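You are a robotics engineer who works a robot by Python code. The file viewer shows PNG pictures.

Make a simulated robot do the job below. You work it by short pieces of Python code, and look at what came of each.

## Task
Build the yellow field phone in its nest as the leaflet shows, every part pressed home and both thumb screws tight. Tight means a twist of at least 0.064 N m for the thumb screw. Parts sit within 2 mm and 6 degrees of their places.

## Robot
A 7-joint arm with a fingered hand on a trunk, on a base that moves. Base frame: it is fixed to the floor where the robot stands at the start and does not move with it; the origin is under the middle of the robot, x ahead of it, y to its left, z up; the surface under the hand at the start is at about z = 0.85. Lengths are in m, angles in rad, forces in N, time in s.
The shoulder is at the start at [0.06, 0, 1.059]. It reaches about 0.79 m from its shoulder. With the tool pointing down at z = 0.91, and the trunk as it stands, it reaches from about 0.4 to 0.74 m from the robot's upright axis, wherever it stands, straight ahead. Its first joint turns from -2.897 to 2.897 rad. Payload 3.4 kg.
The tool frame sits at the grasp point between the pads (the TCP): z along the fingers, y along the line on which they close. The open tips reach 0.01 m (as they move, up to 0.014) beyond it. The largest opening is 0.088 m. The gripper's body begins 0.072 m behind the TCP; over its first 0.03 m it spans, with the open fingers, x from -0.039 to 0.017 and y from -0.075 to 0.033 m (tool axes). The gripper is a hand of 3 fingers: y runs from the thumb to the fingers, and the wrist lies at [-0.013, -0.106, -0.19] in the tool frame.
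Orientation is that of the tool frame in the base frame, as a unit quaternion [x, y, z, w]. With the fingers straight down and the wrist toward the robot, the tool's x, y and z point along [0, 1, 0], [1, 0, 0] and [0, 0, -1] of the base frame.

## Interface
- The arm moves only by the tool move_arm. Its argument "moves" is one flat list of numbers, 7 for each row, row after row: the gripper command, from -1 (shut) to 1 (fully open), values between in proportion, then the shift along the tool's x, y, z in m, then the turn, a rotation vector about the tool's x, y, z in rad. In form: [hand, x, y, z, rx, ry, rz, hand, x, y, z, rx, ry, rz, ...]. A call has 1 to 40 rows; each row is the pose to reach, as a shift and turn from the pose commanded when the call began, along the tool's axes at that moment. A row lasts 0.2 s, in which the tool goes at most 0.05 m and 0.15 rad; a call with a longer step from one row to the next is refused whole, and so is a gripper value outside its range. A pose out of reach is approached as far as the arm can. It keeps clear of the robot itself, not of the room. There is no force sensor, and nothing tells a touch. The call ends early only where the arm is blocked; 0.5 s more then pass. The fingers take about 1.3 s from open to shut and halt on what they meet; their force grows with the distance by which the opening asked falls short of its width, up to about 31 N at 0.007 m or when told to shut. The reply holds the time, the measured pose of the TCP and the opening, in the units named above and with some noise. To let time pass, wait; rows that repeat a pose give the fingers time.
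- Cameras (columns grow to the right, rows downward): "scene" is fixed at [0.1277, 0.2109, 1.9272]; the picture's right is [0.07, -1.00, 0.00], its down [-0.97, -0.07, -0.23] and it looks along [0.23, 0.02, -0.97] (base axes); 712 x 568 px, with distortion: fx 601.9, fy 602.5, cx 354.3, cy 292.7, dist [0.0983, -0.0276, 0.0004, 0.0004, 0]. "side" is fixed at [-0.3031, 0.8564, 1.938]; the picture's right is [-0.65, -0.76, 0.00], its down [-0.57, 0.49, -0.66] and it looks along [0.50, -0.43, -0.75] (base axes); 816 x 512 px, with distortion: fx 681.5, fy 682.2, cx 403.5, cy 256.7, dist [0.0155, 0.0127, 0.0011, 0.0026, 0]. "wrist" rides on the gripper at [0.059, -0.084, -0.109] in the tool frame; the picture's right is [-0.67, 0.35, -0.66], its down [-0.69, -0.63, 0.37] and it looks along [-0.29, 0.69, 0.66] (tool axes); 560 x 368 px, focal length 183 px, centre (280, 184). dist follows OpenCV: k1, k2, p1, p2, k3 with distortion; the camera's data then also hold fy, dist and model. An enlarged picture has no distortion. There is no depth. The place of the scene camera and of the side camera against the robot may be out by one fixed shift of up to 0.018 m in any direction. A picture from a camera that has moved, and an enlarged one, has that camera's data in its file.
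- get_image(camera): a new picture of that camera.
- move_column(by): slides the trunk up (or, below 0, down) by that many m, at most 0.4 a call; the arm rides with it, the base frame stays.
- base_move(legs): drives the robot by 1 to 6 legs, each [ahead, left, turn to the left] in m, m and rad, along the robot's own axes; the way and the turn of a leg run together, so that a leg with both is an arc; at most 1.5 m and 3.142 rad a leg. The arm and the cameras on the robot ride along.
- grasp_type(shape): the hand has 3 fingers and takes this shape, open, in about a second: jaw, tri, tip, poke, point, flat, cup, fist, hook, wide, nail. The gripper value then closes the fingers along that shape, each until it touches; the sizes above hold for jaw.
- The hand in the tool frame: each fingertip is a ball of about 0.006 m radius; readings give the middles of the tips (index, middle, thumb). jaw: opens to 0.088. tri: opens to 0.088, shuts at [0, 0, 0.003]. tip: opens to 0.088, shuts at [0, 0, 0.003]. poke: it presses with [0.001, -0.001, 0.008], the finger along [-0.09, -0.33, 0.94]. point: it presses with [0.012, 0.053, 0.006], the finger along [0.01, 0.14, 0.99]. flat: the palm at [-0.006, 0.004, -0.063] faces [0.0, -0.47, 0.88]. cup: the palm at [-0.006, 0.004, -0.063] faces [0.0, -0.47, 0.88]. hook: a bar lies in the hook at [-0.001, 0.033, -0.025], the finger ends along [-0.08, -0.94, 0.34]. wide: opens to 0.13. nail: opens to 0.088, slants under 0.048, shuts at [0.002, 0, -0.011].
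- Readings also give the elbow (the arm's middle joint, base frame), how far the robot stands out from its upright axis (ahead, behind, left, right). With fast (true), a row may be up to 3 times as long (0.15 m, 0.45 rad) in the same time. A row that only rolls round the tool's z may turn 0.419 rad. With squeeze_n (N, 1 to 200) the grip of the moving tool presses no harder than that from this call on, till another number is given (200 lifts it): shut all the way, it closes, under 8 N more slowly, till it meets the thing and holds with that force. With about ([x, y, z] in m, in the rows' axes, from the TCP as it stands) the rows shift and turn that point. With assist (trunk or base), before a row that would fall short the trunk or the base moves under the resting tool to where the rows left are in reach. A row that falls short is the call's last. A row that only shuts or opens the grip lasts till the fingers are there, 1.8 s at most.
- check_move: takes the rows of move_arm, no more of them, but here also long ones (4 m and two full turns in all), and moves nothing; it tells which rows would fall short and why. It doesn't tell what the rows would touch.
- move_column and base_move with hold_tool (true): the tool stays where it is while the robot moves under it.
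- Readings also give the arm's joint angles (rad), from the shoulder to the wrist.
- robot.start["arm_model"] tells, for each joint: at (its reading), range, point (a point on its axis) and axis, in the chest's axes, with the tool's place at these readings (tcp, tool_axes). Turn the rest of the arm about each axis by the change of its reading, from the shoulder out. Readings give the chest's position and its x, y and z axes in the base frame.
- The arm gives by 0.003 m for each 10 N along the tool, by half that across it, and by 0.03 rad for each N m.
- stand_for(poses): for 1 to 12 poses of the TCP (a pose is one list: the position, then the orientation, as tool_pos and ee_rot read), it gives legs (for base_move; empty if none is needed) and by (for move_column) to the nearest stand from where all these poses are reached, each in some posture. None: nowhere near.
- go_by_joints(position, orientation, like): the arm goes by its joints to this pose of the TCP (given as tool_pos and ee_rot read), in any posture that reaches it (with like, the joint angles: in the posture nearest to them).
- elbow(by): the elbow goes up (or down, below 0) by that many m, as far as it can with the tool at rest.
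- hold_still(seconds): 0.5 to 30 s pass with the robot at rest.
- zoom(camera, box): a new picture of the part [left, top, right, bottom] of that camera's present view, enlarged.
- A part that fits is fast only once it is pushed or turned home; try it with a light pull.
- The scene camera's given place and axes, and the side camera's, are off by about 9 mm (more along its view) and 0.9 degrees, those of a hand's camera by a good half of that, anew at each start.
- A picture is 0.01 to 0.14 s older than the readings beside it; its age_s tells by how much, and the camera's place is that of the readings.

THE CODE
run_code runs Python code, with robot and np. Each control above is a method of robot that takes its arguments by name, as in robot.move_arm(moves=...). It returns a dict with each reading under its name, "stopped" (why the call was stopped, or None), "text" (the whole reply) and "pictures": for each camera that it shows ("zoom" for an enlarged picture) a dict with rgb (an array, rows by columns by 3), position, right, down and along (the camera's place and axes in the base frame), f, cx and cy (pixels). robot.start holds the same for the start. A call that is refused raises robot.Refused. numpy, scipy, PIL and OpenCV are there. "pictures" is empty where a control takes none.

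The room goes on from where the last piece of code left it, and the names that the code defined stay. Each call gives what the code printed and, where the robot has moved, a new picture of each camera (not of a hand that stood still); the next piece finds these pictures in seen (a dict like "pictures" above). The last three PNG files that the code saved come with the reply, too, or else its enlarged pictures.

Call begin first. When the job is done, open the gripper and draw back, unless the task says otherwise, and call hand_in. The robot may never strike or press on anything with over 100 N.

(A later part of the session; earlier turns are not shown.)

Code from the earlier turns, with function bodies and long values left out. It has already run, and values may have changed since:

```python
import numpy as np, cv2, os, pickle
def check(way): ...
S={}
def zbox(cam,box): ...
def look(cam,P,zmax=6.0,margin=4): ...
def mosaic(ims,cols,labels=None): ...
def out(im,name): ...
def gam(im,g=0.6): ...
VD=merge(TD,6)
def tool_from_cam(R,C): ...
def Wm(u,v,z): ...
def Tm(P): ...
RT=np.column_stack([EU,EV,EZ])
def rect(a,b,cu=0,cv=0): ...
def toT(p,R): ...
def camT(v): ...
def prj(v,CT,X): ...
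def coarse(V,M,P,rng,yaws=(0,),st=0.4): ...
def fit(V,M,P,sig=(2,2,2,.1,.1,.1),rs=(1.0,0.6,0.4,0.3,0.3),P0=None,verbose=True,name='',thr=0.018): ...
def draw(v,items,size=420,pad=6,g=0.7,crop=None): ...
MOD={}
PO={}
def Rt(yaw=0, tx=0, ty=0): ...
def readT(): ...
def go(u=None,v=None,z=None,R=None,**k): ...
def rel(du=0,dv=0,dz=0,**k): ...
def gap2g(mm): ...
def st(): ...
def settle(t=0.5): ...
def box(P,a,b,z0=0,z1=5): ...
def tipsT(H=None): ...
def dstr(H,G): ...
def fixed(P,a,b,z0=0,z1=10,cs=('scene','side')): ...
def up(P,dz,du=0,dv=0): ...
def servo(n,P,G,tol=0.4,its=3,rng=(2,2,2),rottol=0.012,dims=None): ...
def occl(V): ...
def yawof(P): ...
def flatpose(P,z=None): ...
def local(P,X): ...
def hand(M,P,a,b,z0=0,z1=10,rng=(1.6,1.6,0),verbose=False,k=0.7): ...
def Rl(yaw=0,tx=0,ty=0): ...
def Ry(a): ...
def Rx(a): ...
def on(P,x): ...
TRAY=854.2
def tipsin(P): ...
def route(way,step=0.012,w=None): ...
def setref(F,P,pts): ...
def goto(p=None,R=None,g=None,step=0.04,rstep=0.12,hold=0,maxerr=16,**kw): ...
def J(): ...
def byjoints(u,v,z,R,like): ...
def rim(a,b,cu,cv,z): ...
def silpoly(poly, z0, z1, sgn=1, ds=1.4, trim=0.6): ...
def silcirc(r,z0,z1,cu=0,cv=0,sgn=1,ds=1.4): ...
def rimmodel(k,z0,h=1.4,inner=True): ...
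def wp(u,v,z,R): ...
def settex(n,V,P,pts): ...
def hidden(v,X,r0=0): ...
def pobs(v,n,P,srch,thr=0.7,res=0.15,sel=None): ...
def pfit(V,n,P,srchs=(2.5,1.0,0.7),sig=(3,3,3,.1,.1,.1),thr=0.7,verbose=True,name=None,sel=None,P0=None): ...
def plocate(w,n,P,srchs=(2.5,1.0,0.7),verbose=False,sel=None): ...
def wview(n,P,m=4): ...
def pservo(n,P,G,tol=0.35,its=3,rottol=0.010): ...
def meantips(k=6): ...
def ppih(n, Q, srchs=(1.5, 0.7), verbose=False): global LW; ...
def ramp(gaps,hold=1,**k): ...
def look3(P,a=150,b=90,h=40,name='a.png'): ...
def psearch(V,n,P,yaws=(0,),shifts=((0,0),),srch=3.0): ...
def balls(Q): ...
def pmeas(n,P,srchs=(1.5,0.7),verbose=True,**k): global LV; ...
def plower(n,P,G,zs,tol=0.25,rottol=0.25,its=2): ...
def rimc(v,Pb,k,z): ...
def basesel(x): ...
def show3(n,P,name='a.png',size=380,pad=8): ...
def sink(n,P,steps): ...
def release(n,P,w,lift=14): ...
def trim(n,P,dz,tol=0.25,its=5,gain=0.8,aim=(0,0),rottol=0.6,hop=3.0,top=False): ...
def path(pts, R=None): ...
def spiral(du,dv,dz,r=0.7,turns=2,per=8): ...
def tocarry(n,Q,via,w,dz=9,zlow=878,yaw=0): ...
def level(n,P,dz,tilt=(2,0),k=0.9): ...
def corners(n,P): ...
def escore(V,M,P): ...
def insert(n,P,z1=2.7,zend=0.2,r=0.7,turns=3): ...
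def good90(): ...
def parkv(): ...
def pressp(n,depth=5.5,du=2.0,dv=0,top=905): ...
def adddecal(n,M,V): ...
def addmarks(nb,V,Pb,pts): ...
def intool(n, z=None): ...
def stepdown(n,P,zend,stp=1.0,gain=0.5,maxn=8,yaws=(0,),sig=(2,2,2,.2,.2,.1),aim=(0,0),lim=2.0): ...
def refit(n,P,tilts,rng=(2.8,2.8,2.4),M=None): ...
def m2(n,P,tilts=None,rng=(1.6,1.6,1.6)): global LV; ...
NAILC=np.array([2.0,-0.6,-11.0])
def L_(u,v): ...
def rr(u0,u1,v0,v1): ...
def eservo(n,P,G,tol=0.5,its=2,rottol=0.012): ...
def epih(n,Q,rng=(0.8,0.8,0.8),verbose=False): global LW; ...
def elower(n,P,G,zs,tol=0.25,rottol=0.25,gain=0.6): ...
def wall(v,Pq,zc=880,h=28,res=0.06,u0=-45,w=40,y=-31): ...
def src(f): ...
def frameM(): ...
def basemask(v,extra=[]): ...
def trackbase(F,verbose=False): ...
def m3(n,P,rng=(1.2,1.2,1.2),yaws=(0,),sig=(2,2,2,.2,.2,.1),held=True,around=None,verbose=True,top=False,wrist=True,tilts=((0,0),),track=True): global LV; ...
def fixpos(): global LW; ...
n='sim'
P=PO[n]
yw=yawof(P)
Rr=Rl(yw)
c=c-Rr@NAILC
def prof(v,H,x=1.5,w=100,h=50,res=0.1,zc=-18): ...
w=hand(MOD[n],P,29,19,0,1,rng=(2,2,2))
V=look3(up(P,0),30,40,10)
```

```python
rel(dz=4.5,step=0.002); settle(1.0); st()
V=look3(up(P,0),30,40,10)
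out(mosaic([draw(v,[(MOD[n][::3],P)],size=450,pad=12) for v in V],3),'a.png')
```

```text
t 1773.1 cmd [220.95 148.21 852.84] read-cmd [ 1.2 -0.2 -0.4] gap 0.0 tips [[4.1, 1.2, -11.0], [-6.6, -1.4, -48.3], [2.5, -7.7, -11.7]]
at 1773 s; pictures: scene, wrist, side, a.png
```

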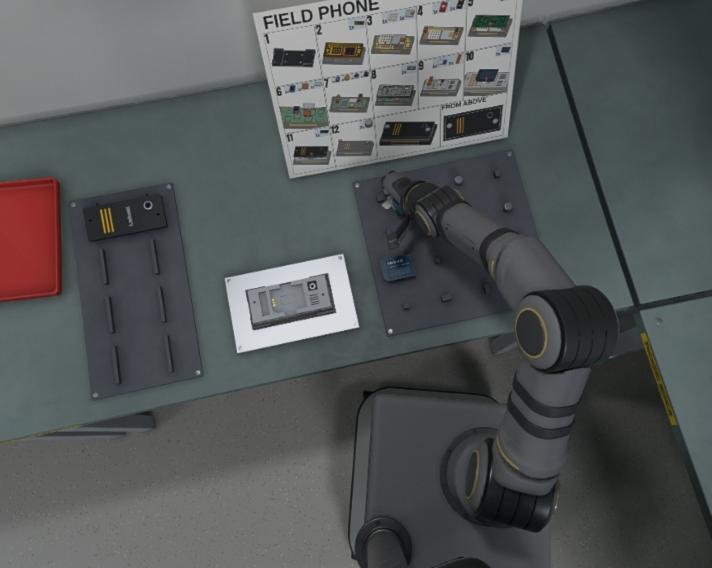

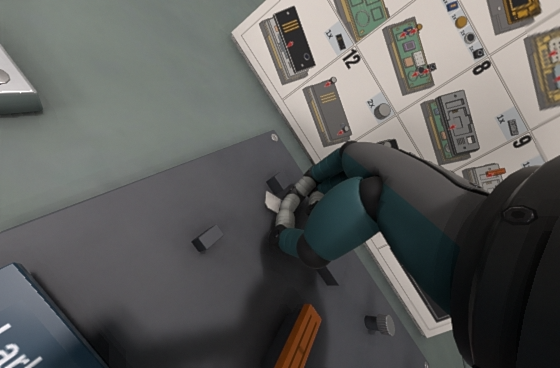

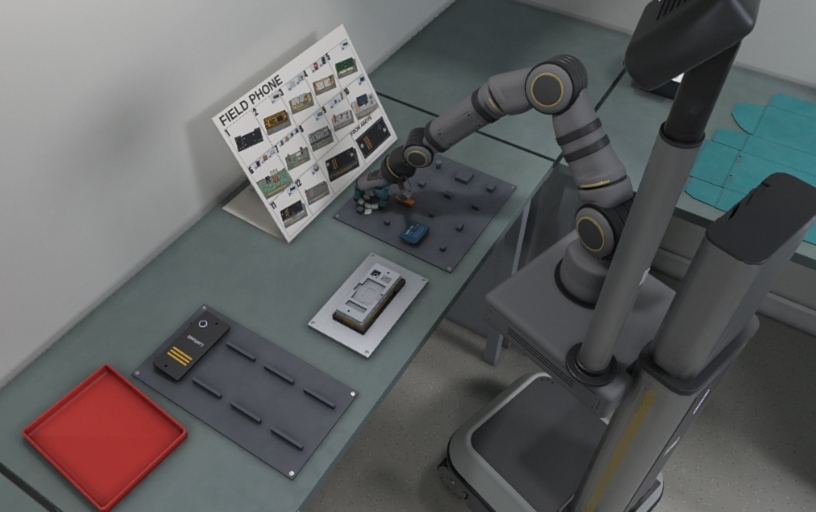

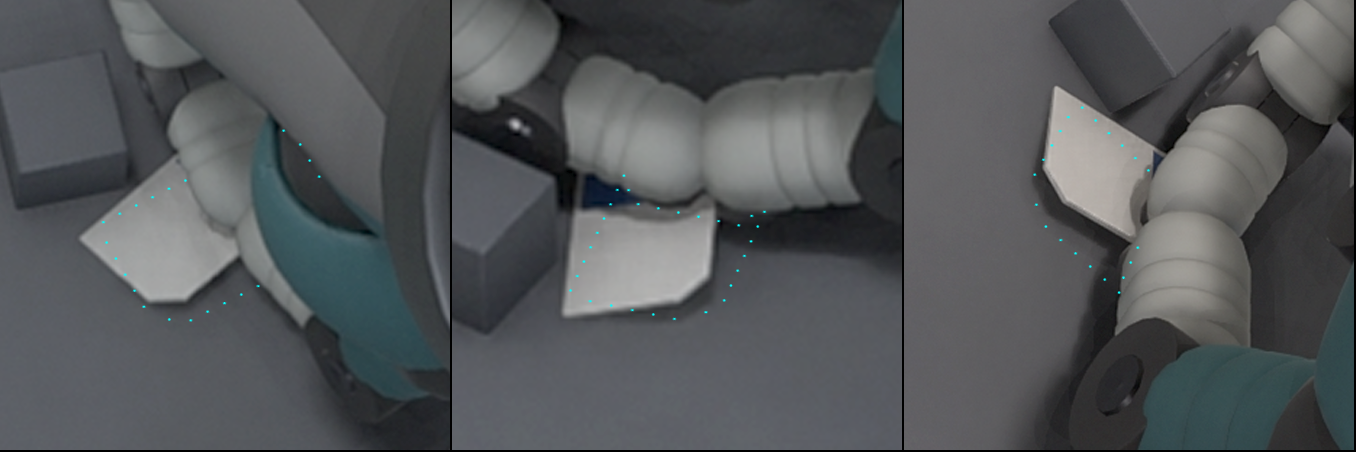

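```python
def hocc(V,H=None):
    # fingers of the nail shape as rows of balls
    H=readT() if H is None else H; t=np.array(S['r']['fingertips'])*1000
    o=[]
    for k in range(0,4):
        o.append((on(H,t[0]+[0,6*k,-1.0*k]),7.2)); o.append((on(H,t[2]+[0,-6*k,-1.2*k]),7.4))
    for v in V: v.occ=o
    return V
def simfit(P,V,yaws=(-12,-6,0,6,12),tilts=((0,0),),rng=(4,4,2),sig=(3,3,3,.15,.15,.1)):
    res=[]
    for tx,ty in tilts:
        P1=(P[0]@Rx(tx)@Ry(ty),P[1]); Q=coarse(V,MOD['sim'],P1,rng,yaws); Q=fit(V,MOD['sim'],Q,sig=sig,verbose=False); res.append((escore(V,MOD['sim'],Q),Q))
    res.sort(key=lambda a:-a[0]); Q=fit(V,MOD['sim'],res[0][1],sig=sig,rs=(0.3,),name='sim %.2f'%res[0][0]); return Q
hocc(V); Q=simfit(up(P,0.5,-1,3),V[:2],yaws=(0,6,12,18),rng=(3.2,3.2,1.6),tilts=((0,0),(-8,0)))
Qw=simfit(Q,V[2:],yaws=(0,),rng=(1.6,1.6,0))
print([on(Q,(x,y,0)).round(1).tolist() for x,y in rect(25,15)]); tipsin(Q)
out(mosaic([draw(v,[(MOD[n][::2],Q)],size=450,pad=8) for v in V],3),'a.png')
```

```text
sim 1.96 (212.86 149.05 855.52 | -13.94 -0.62 yaw 30.03) ['scene 49/52 0.05', 'side 59/72 0.08'] sd [0.1  0.1  0.25]
sim 0.96 (212.28 149.63 854.87 | -12.42 -0.78 yaw 29.49) ['wrist 56/59 0.03'] sd [0.24 1.33 1.46]
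[[205.7, 136.5, 857.2], [227.3, 149.0, 857.5], [220.1, 161.6, 853.8], [198.4, 149.1, 853.6]]
tips in part [[4.0, -5.2, 6.8], [3.4, -14.1, 5.3]]
at 1773 s; pictures: a.png
```

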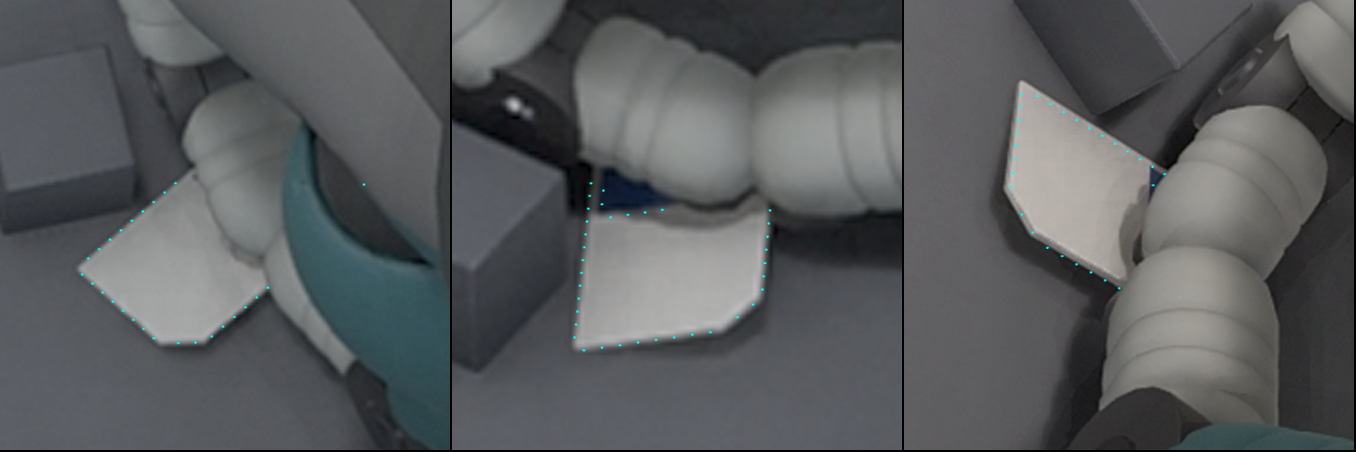

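```python
rel(dz=-2.0,step=0.001); settle(); st()
ramp([2,4,6,9,12,16,20,24],hold=2); st()
rel(dz=3,step=0.001); rel(dz=25,step=0.005); settle()
V=occl(fixed(Q,30,30,0,3)); Q=simfit(flatpose(Q,TRAY),V,yaws=(-12,-6,0,6),rng=(3.2,3.2,0),sig=(3,3,.05,.002,.002,.1)); PO[n]=flatpose(Q,TRAY)
out(mosaic([draw(v,[(MOD[n][::2],Q)],size=450,pad=14) for v in V],3),'a.png')
```

```text
t 1774.4 cmd [220.95 148.21 850.84] read-cmd [-1.  -0.1  1.3] gap 0.0 tips [[4.1, 1.2, -11.0], [-6.6, -1.4, -48.3], [2.5, -7.7, -11.7]]
t 1778.9 cmd [220.95 148.21 850.84] read-cmd [-0.9  0.   1.2] gap 23.6 tips [[1.8, 17.8, -10.8], [-6.7, -2.7, -39.3], [1.3, -19.1, -11.0]]
sim 1.90 (212.68 149.87 854.21 | -0.04 0.00 yaw 31.09) ['scene 113/157 0.07', 'side 129/157 0.09'] sd [0.04 0.04 0.05]
at 1782 s; pictures: scene, wrist, side, a.png
```

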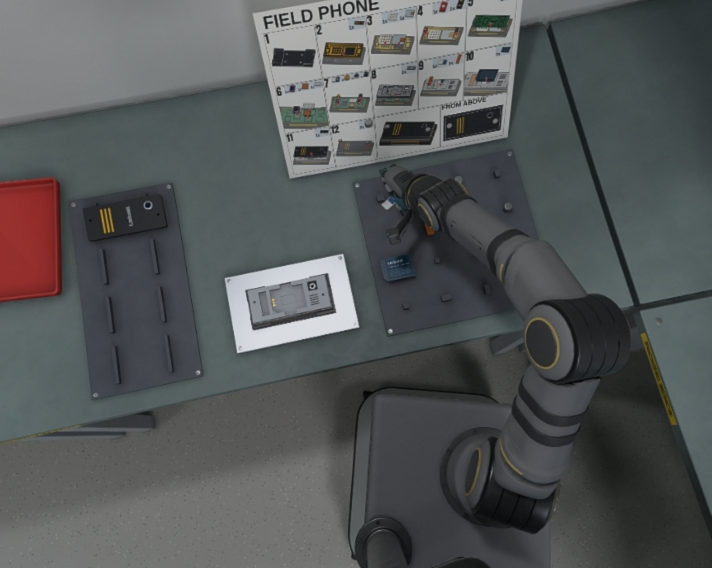

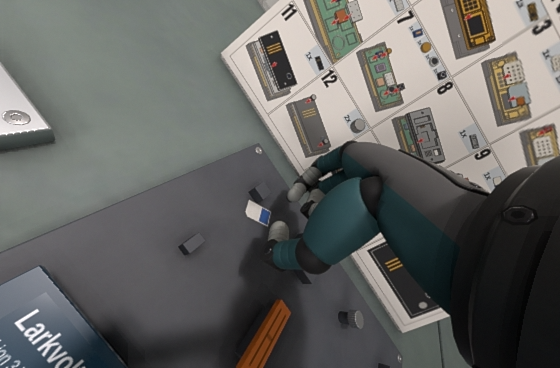

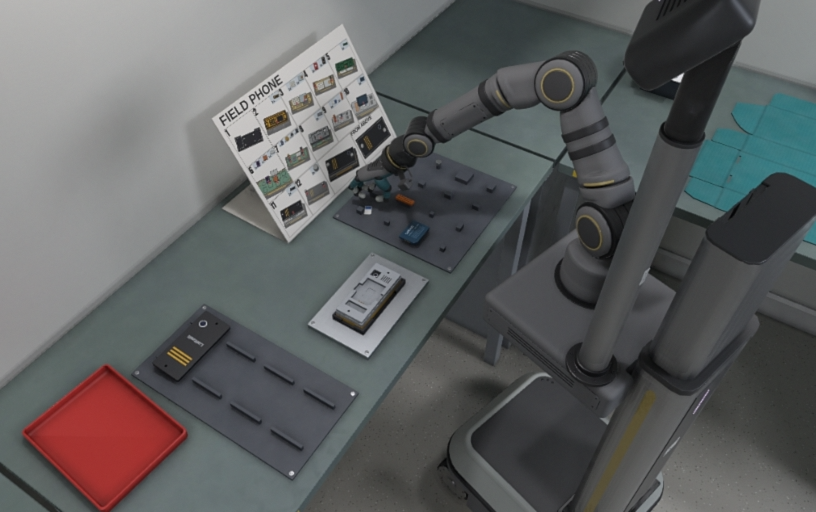

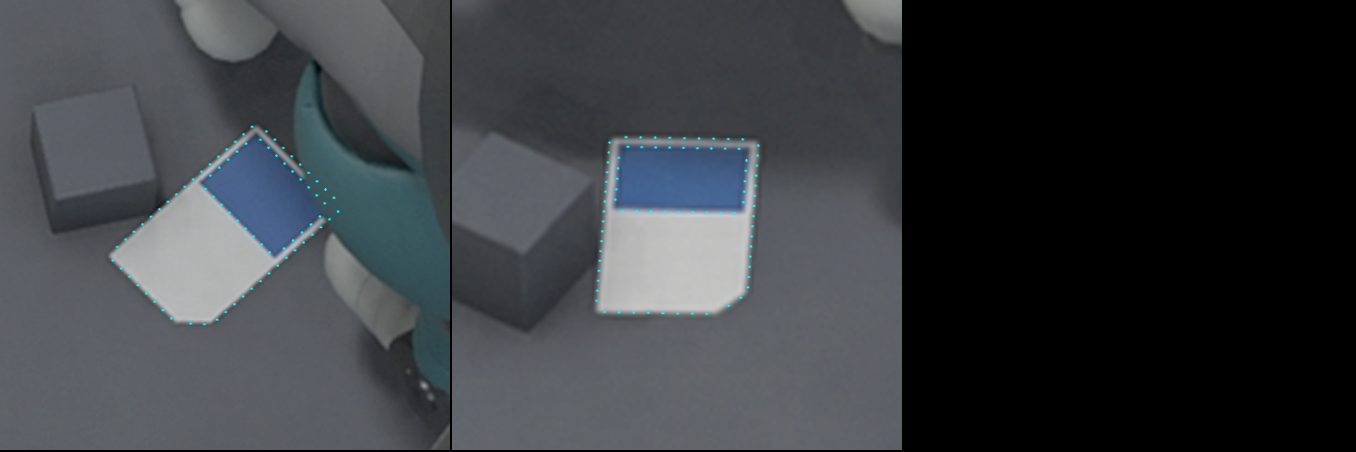

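```python
go(z=960,step=0.02); go(150,60,1050,step=0.03)
Cs=VD.pose()[1]; p=Wm(40,40,1100); ex=Cs-p; ex/=np.linalg.norm(ex); ey=np.cross([0,0,-1.],ex); ey/=np.linalg.norm(ey); ez=np.cross(ex,ey); Rp=np.column_stack([ex,ey,ez]); print(Rp.round(2), np.linalg.det(Rp))
print(check([(p,Rp)]))
```

```text
[[-0.59  0.6  -0.55]
 [ 0.44  0.8   0.41]
 [ 0.68  0.   -0.73]] 1.0000000000000002
every row is in reach
fingertips at the last pose, as now bent (base frame): [[0.426, 0.332, 1.109], [0.434, 0.3, 1.124], [0.404, 0.303, 1.109]]
at 1785 s; pictures: scene, wrist, side
```

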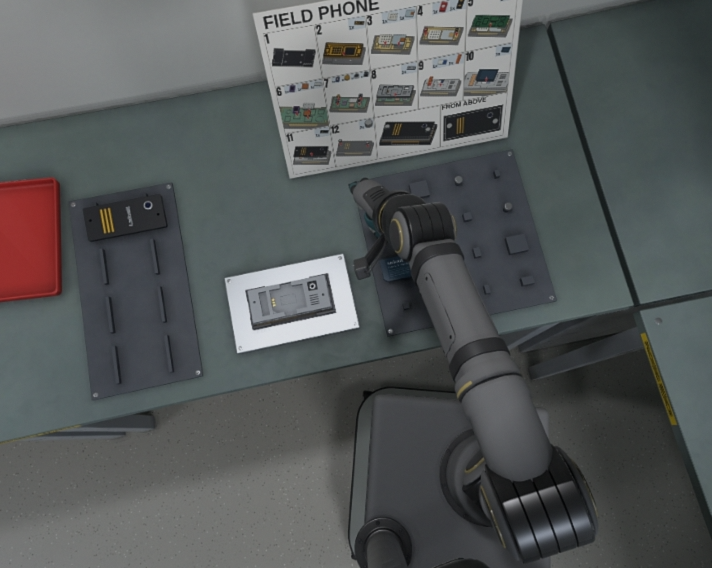

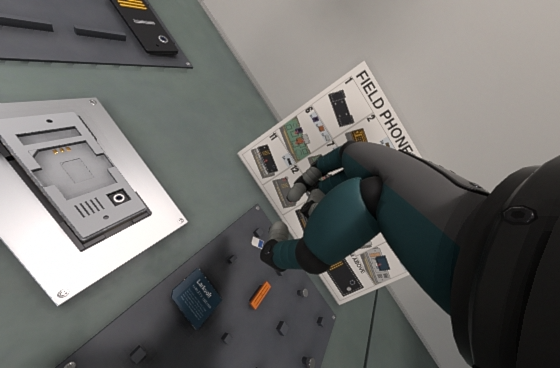

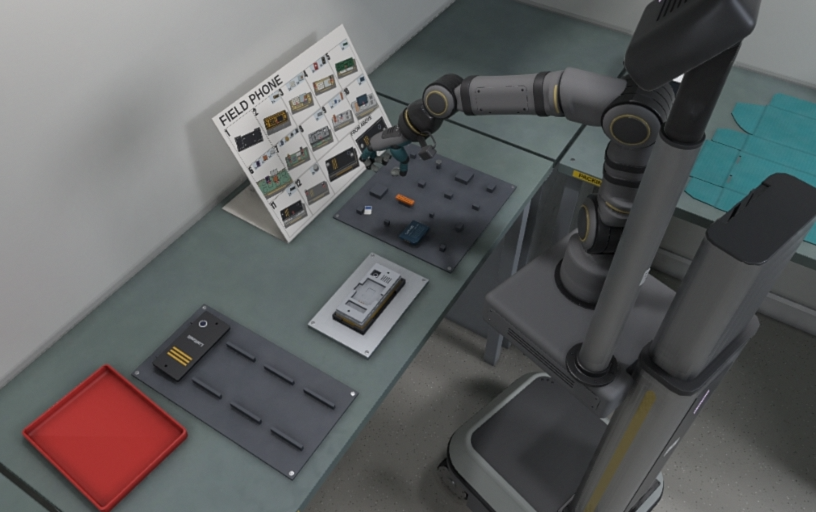

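```python
goto(p,Rp,step=0.03,rstep=0.1); settle(); J()
ims=[]; PROF={}
for gp in (34,26,19,14,9):
    ramp([gp],hold=5); st(); H=readT(); v=look('side',box(H,10,70,-25,5)); PROF[gp]=(v,H,np.array(S['r']['fingertips'])*1000)
    R=RT@H[0]; res=0.08; im=gam(v.plane(Wm(*on(H,(2,0,-10))),-R[:,1],-R[:,2],0.09,0.028,res/1000),0.6)
    for t in PROF[gp][2][::2]: cv2.circle(im,(int(im.shape[1]/2-t[1]/res),int(im.shape[0]/2+(t[2]+10)/res)),3,(255,0,0),-1)
    for y in range(-40,41,5):
        xx=int(im.shape[1]/2-y/res); cv2.line(im,(xx,0),(xx,8),(0,255,255),1); cv2.putText(im,str(y),(xx-8,20),cv2.FONT_HERSHEY_SIMPLEX,0.35,(0,255,255),1)
    for z in range(-20,5,2):
        yy=int(im.shape[0]/2+(z+10)/res); cv2.line(im,(0,yy),(8,yy),(0,255,255),1); cv2.putText(im,str(z),(10,yy+4),cv2.FONT_HERSHEY_SIMPLEX,0.35,(0,255,255),1)
    ims.append(im)
out(np.vstack(ims[:3]),'a.png'); out(np.vstack(ims[3:]),'b.png')
```

```text
joints [0.522, 0.393, 1.114, 1.7, 0.637, 0.935, -0.485]
t 1789.5 cmd [  40.   40. 1100.] read-cmd [-0.1  0.9  1.8] gap 32.9 tips [[0.9, 23.6, -10.3], [-6.7, -2.7, -39.3], [1.4, -23.2, -10.8]]
t 1791.6 cmd [  40.   40. 1100.] read-cmd [-0.1  0.9  1.8] gap 25.2 tips [[0.4, 18.6, -10.3], [-6.7, -2.7, -39.3], [1.9, -19.9, -11.2]]
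t 1793.8 cmd [  40.   40. 1100.] read-cmd [-0.1  0.9  1.8] gap 19.5 tips [[1.8, 15.9, -10.9], [-6.9, -3.7, -40.3], [0.6, -17.5, -10.7]]
t 1795.9 cmd [  40.   40. 1100.] read-cmd [-0.1  0.9  1.8] gap 13.1 tips [[2.4, 13.4, -10.1], [-6.9, -3.7, -40.3], [1.8, -13.7, -10.9]]
t 1797.7 cmd [  40.   40. 1100.] read-cmd [-0.1  0.9  1.8] gap 9.6 tips [[1.7, 11.5, -10.9], [-6.2, -2.9, -40.0], [2.4, -10.7, -10.7]]
at 1798 s; pictures: scene, wrist, side, a.png, b.png
```

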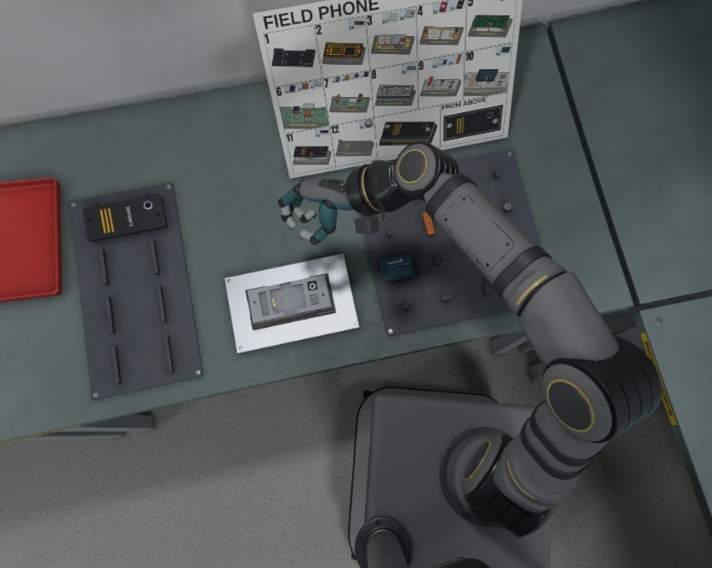

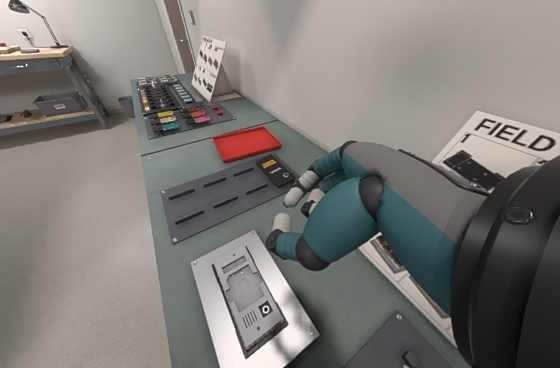

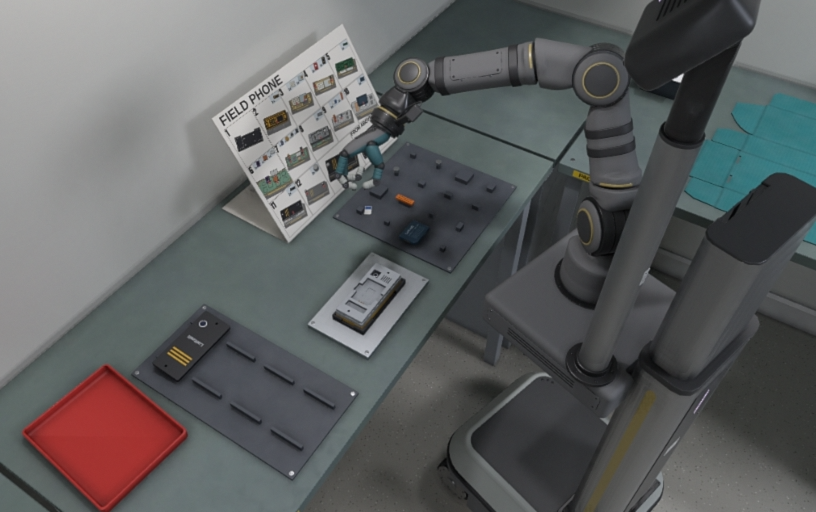

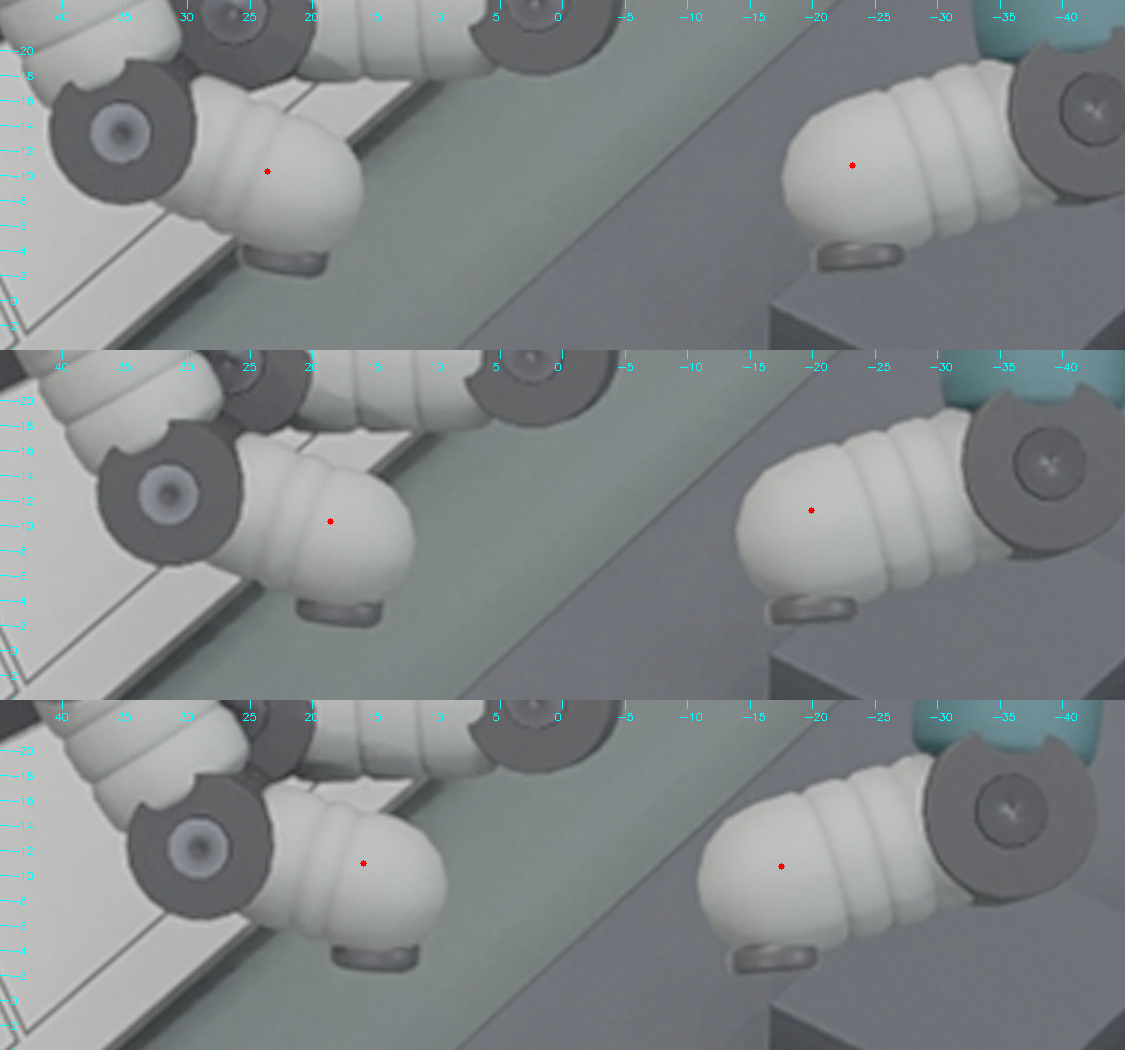

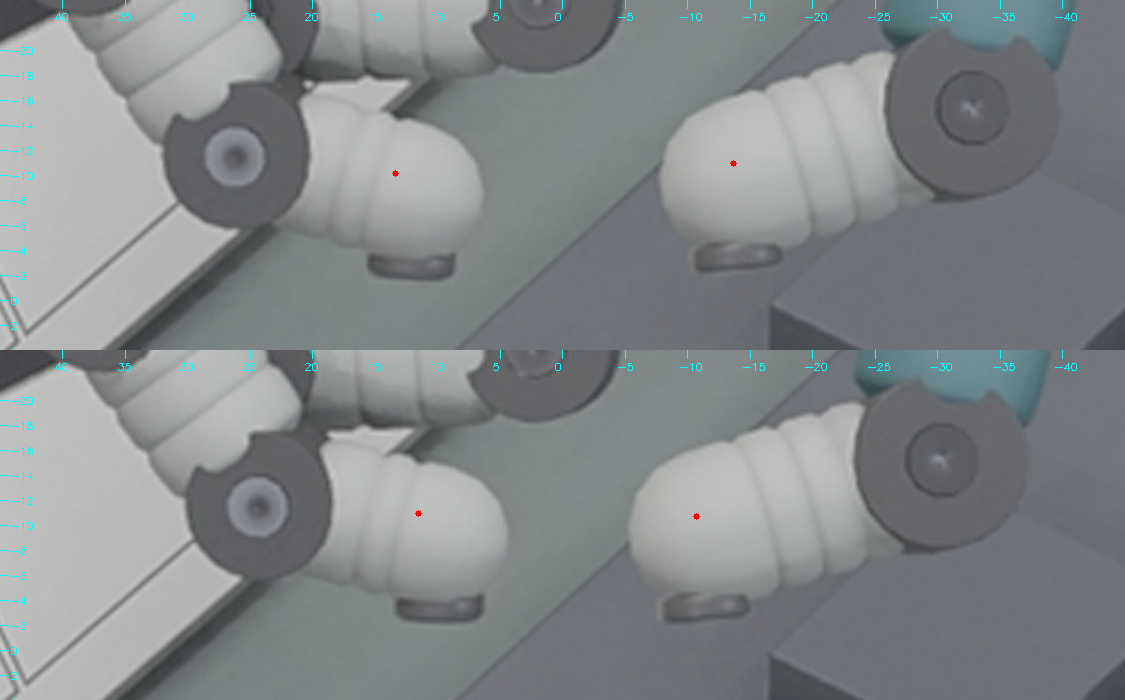

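```python
route([((60,20,1050),Rt(60)),((100,20,1010),Rt(90))],step=0.03); J()
P=PO[n]; yw=yawof(P)+90; Rr=Rl(yw); c=on(P,(0,0.3,0)); c[2]=TRAY+6.6; c=c-Rr@np.array([1.6,0,-11]); print(c)
print(check([(Wm(190,110,980),Rt(105)),(Wm(c[0],c[1],920),Rt(yw)),(Wm(*c),Rt(yw))]))
```

```text
joints [0.56, 0.48, 1.203, 1.784, 0.204, 0.993, -1.398]
[211.702  151.4994 849.8   ]
every row is in reach
fingertips at the last pose, as now bent (base frame): [[0.557, 0.195, 0.861], [0.573, 0.192, 0.89], [0.573, 0.18, 0.861]]
at 1804 s; pictures: scene, wrist, side
```

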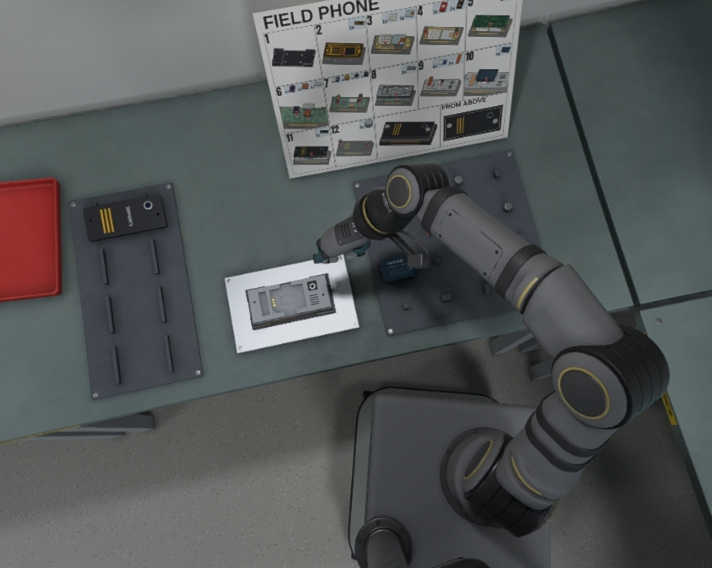

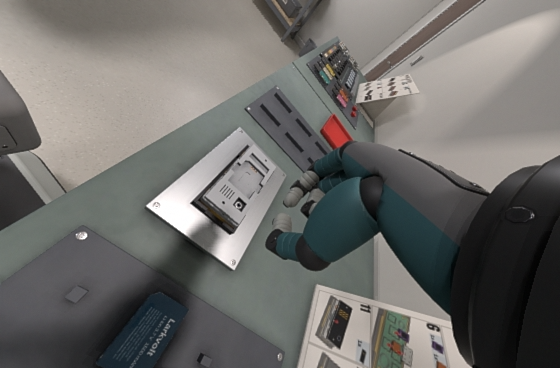

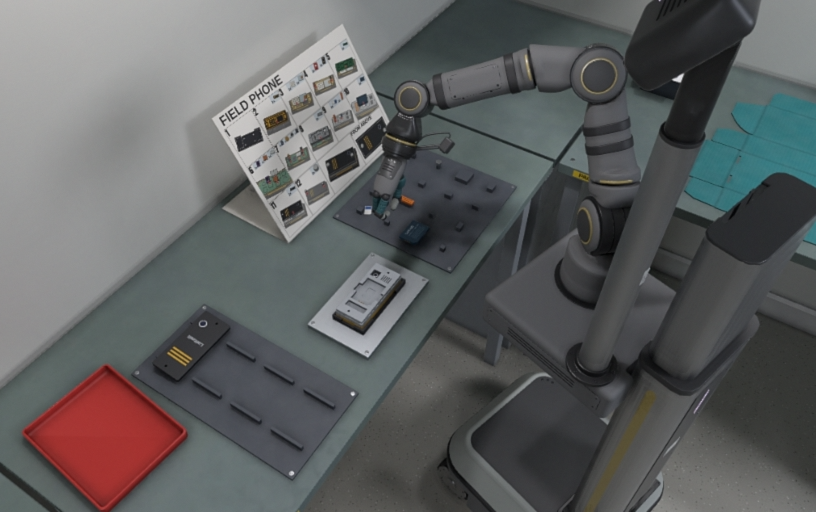

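```python
ramp([26],hold=4)
route([((190,110,980),Rt(105)),((c[0],c[1],930),Rt(yw))],step=0.025); J(); st()
go(z=c[2]+22,step=0.012); settle()
w=servo(n,P,(Rr,c+[0,0,22]),tol=0.6,its=2); st(); J()
V=look3(up(P,0),90,90,35)
```

```text
joints [-0.049, 1.312, 0.867, 0.401, -0.239, 1.841, -1.969]
t 1809.5 cmd [211.7 151.5 930. ] read-cmd [ 0.5 -0.   1. ] gap 25.3 tips [[1.7, 18.4, -11.2], [-6.2, -2.9, -40.0], [2.0, -18.9, -11.0]]
servo 1 d=[-0.34 -0.21 -0.07] rot(mrad)=[ 2.   0.9 -1.1]
t 1812.6 cmd [211.89 150.12 871.86] read-cmd [-1.6  0.9  1. ] gap 25.3 tips [[1.7, 18.4, -11.2], [-6.2, -2.9, -40.0], [2.0, -18.9, -11.0]]
joints [-0.007, 1.367, 0.843, 0.522, -0.248, 1.7, -2.012]
at 1813 s; pictures: scene, wrist, side, a.png
```

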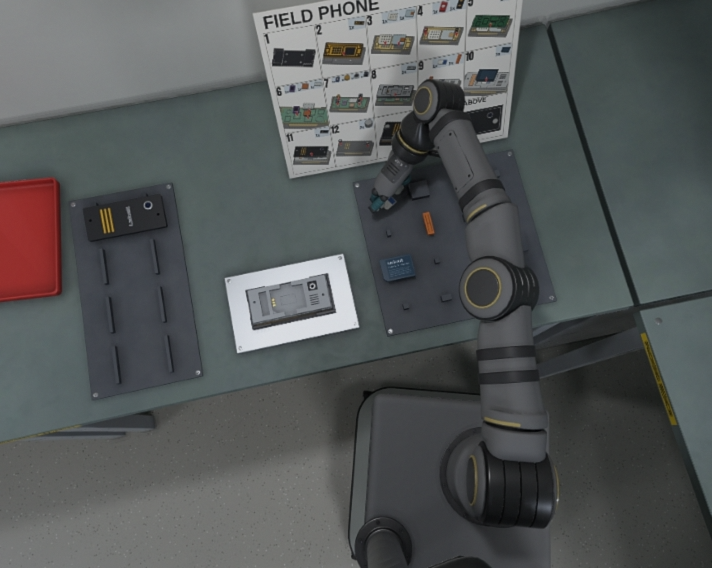

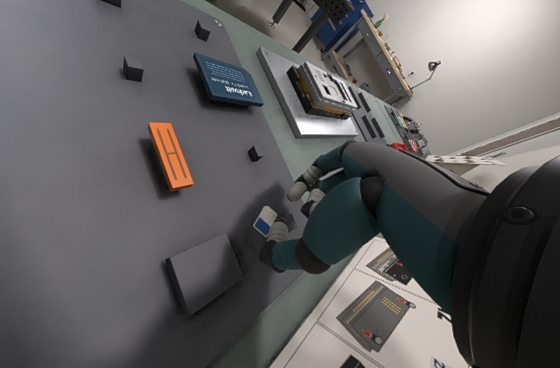

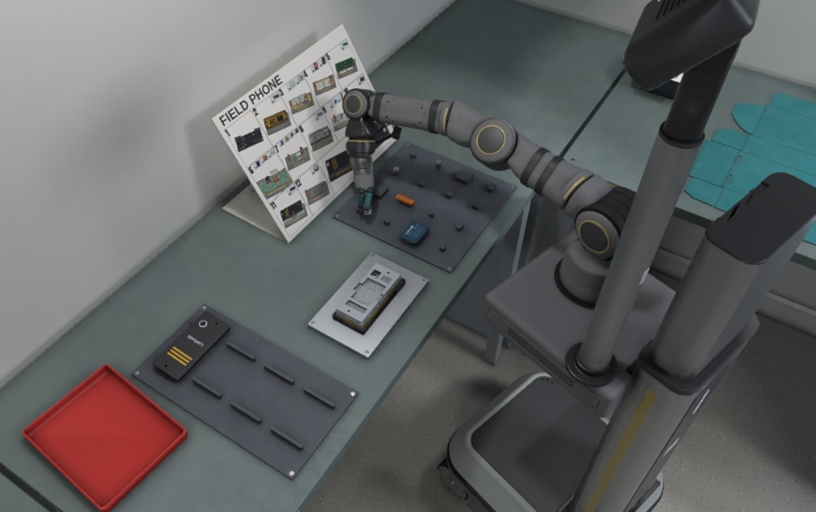

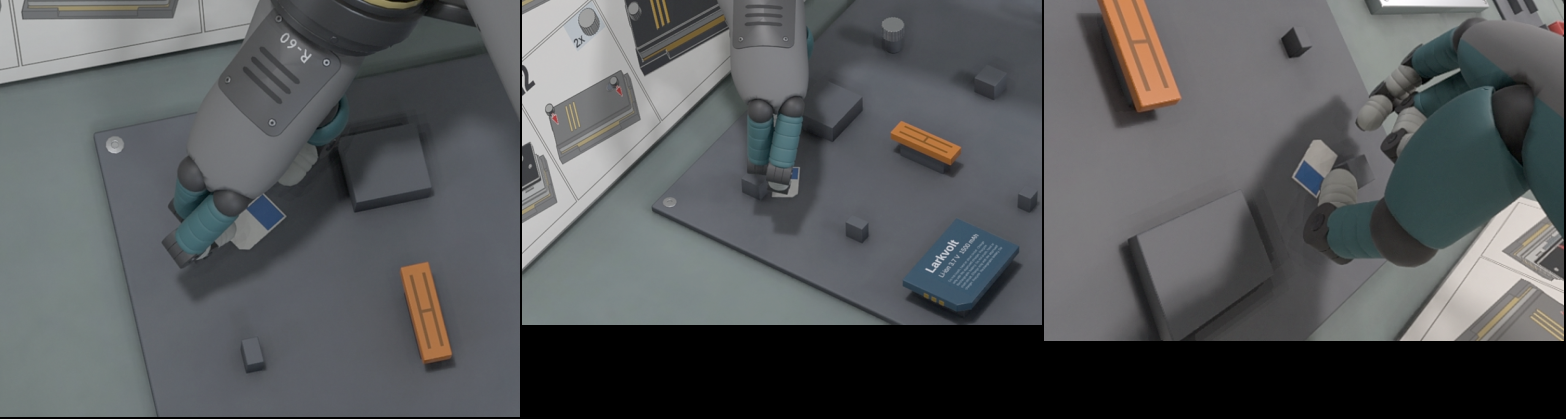

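```python
rel(0.2,0.1,-17.5,step=0.004); settle(); st()
w=servo(n,P,(Rr,c+[0,0,4]),tol=0.5,its=2); st()
FB=[252,172,346,234]
def fshot(): return zbox('wrist',[250,180,344,242])
f0=fshot(); out(gam(f0.rgb,0.7),'a.png'); print('tips in part',[local(P,t).round(1).tolist() for t in tipsT(w.H)[::2]])
```

```text
t 1814.9 cmd [212.09 150.22 854.36] read-cmd [ 0.4 -0.1  1.3] gap 25.3 tips [[1.7, 18.4, -11.2], [-6.2, -2.9, -40.0], [2.0, -18.9, -11.0]]
servo 1 d=[-0.29  0.18 -0.05] rot(mrad)=[ 2.6  1.9 -0.2]
t 1816.0 cmd [211.42 152.   853.15] read-cmd [-1.4 -0.2 -1.2] gap 25.3 tips [[1.7, 18.4, -11.2], [-6.2, -2.9, -40.0], [2.0, -18.9, -11.0]]
tips in part [[-18.6, 0.5, 10.8], [18.7, 0.2, 10.5]]
at 1816 s; pictures: scene, wrist, side, a.png
```

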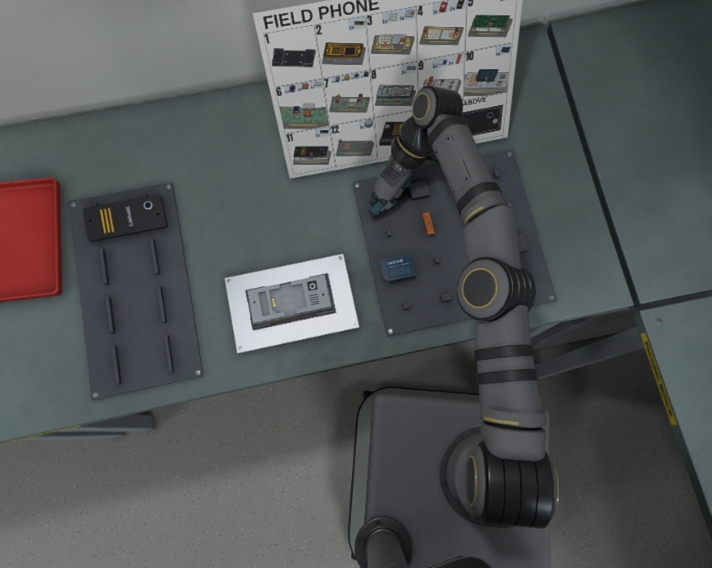

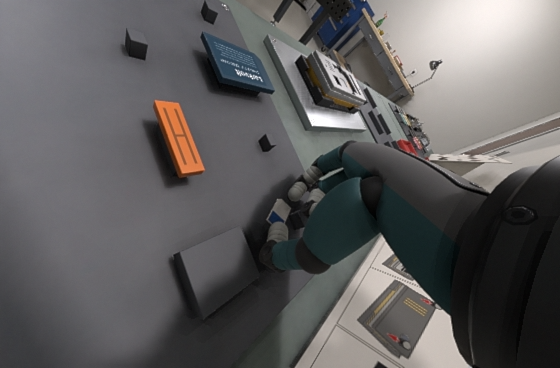

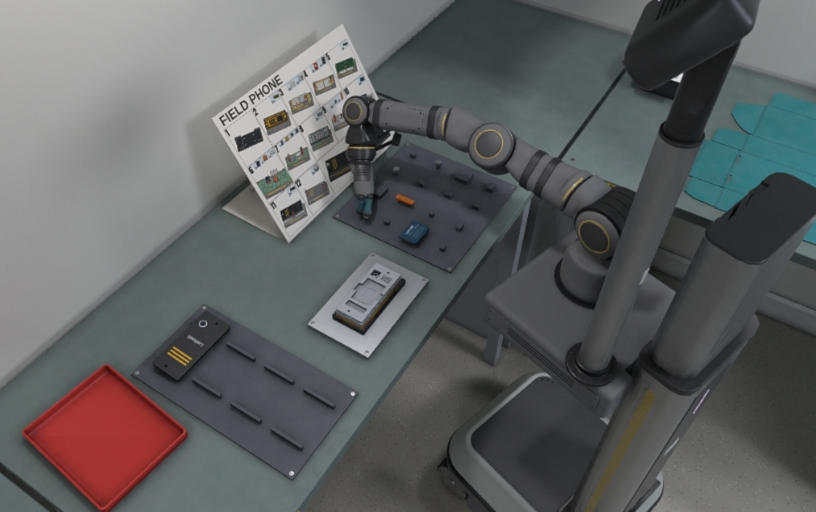

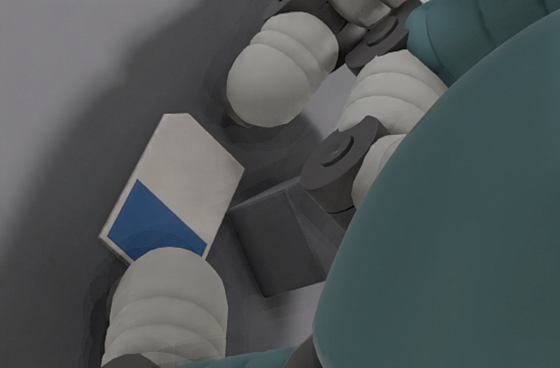

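```python
def fshift(a,b,boxes=((238,22,326,116),(118,258,218,350))):
    o=[]
    A=cv2.GaussianBlur(a.rgb.astype(np.float32).mean(2),(0,0),1.0); B=cv2.GaussianBlur(b.rgb.astype(np.float32).mean(2),(0,0),1.0)
    A=A-cv2.GaussianBlur(A,(0,0),4); B=B-cv2.GaussianBlur(B,(0,0),4)
    for x0,y0,x1,y1 in boxes:
        m=14; r=cv2.matchTemplate(B[max(0,y0-m):y1+m,x0-m:x1+m],A[y0:y1,x0:x1],cv2.TM_CCOEFF_NORMED); y,x=np.unravel_index(r.argmax(),r.shape)
        x=np.clip(x,1,r.shape[1]-2); y=np.clip(y,1,r.shape[0]-2)
        dx=(r[y,x-1]-r[y,x+1])/(2*(r[y,x-1]-2*r[y,x]+r[y,x+1])); dy=(r[y-1,x]-r[y+1,x])/(2*(r[y-1,x]-2*r[y,x]+r[y+1,x]))
        o.append((round(float(x+dx-m),1),round(float(y+dy-(y0-max(0,y0-m))),1),round(float(r.max()),2)))
    return o
H=toT(*tool_from_cam(*f0.pose()))
for t in np.array(S['r']['fingertips'])[::2]*1000:
    a=prj(f0,camT(f0),on(H,t)); print(a.round(0),'px per mm along tool x,y,z',[(prj(f0,camT(f0),on(H,t+d))-a).round(1).tolist() for d in np.eye(3)])
for k,dz in enumerate((-1.8,-0.8,-0.8,-0.7,-0.7,-0.7)):
    rel(dz=dz,step=0.001); settle(); f1=fshot(); s=fshift(f0,f1); w=hand(MOD[n],P,29,19,0,1,rng=(1.6,1.6,1.2))
    print('cmd z %.1f'%Tm(S['cp'])[2],'read %.1f'%Tm(S['p'])[2],s,dstr(w.H,(Rr,c)))
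    if min(np.hypot(*s[0][:2]),np.hypot(*s[1][:2]))>0.9 or max(np.hypot(*s[0][:2]),np.hypot(*s[1][:2]))>3: break
out(gam(f1.rgb,0.7),'a.png')
```

```text
[272.  84.] px per mm along tool x,y,z [[-4.8, -4.8], [2.1, -4.9], [-5.0, 2.4]]
[172. 303.] px per mm along tool x,y,z [[-6.0, -5.3], [3.1, -7.1], [-5.5, 1.7]]
cmd z 851.4 read 850.3 [(0.2, -0.1, 0.91), (-0.0, 0.2, 0.75)] d=[-1.05  0.43  0.4 ] rot(mrad)=[ 2.   2.4 -1.2]
cmd z 850.6 read 850.3 [(0.2, -0.1, 0.92), (-0.0, 0.2, 0.76)] d=[-1.07  0.44  0.42] rot(mrad)=[ 2.1  2.4 -1.2]
cmd z 849.8 read 850.0 [(2.1, 0.0, 0.91), (4.2, 3.5, 0.72)] d=[-0.96  0.23 -0.08] rot(mrad)=[ 2.2  2.8 -2. ]
at 1819 s; pictures: scene, wrist, side, a.png
```

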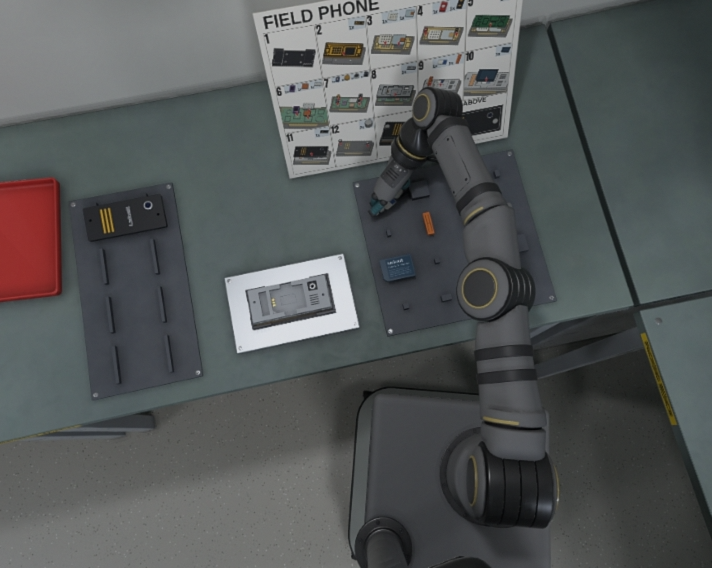

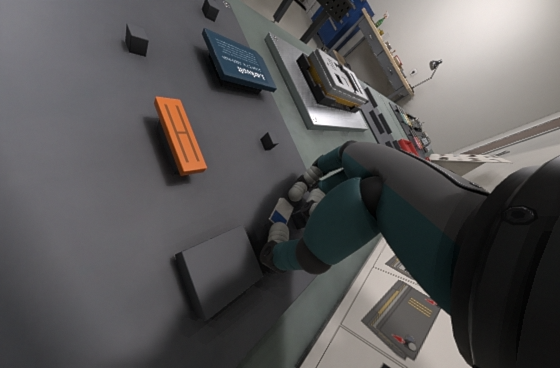

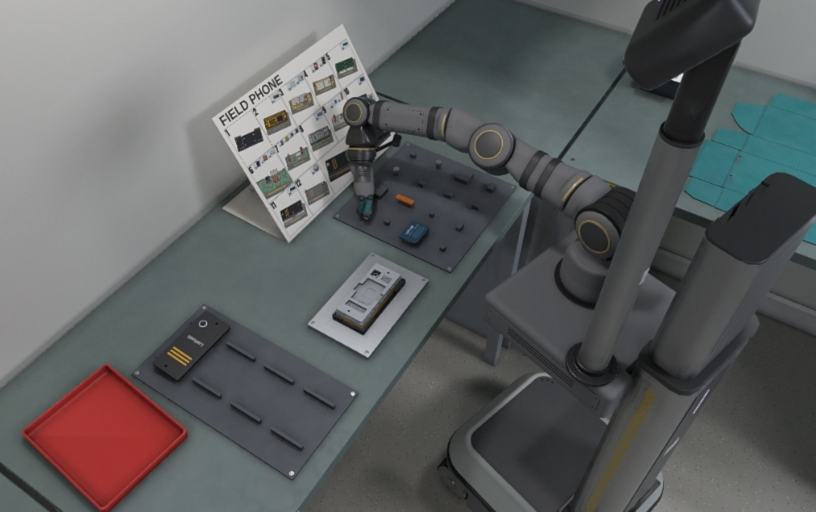

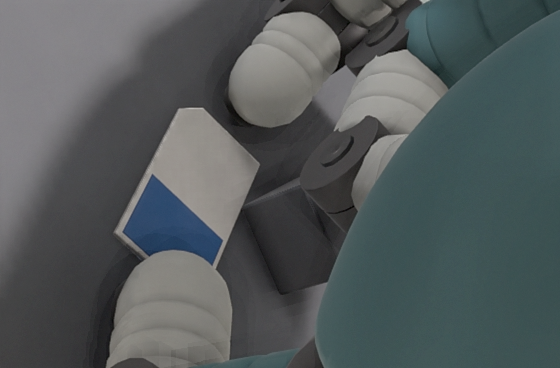

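```python
goto(g=gap2g(16),hold=5,squeeze_n=3); settle(); st()
f1=fshot(); V=occl(fixed(P,30,30,0,3))+[f1]
out(mosaic([draw(v,[(MOD[n][::3],P)],size=450,pad=12) for v in V],3),'a.png')
```

```text
t 1821.3 cmd [211.42 152.   849.75] read-cmd [-2.4 -0.7  0.9] gap 20.8 tips [[2.6, 15.9, -11.2], [-7.2, -3.7, -44.3], [1.3, -16.5, -11.3]]
at 1821 s; pictures: scene, wrist, side, a.png
```

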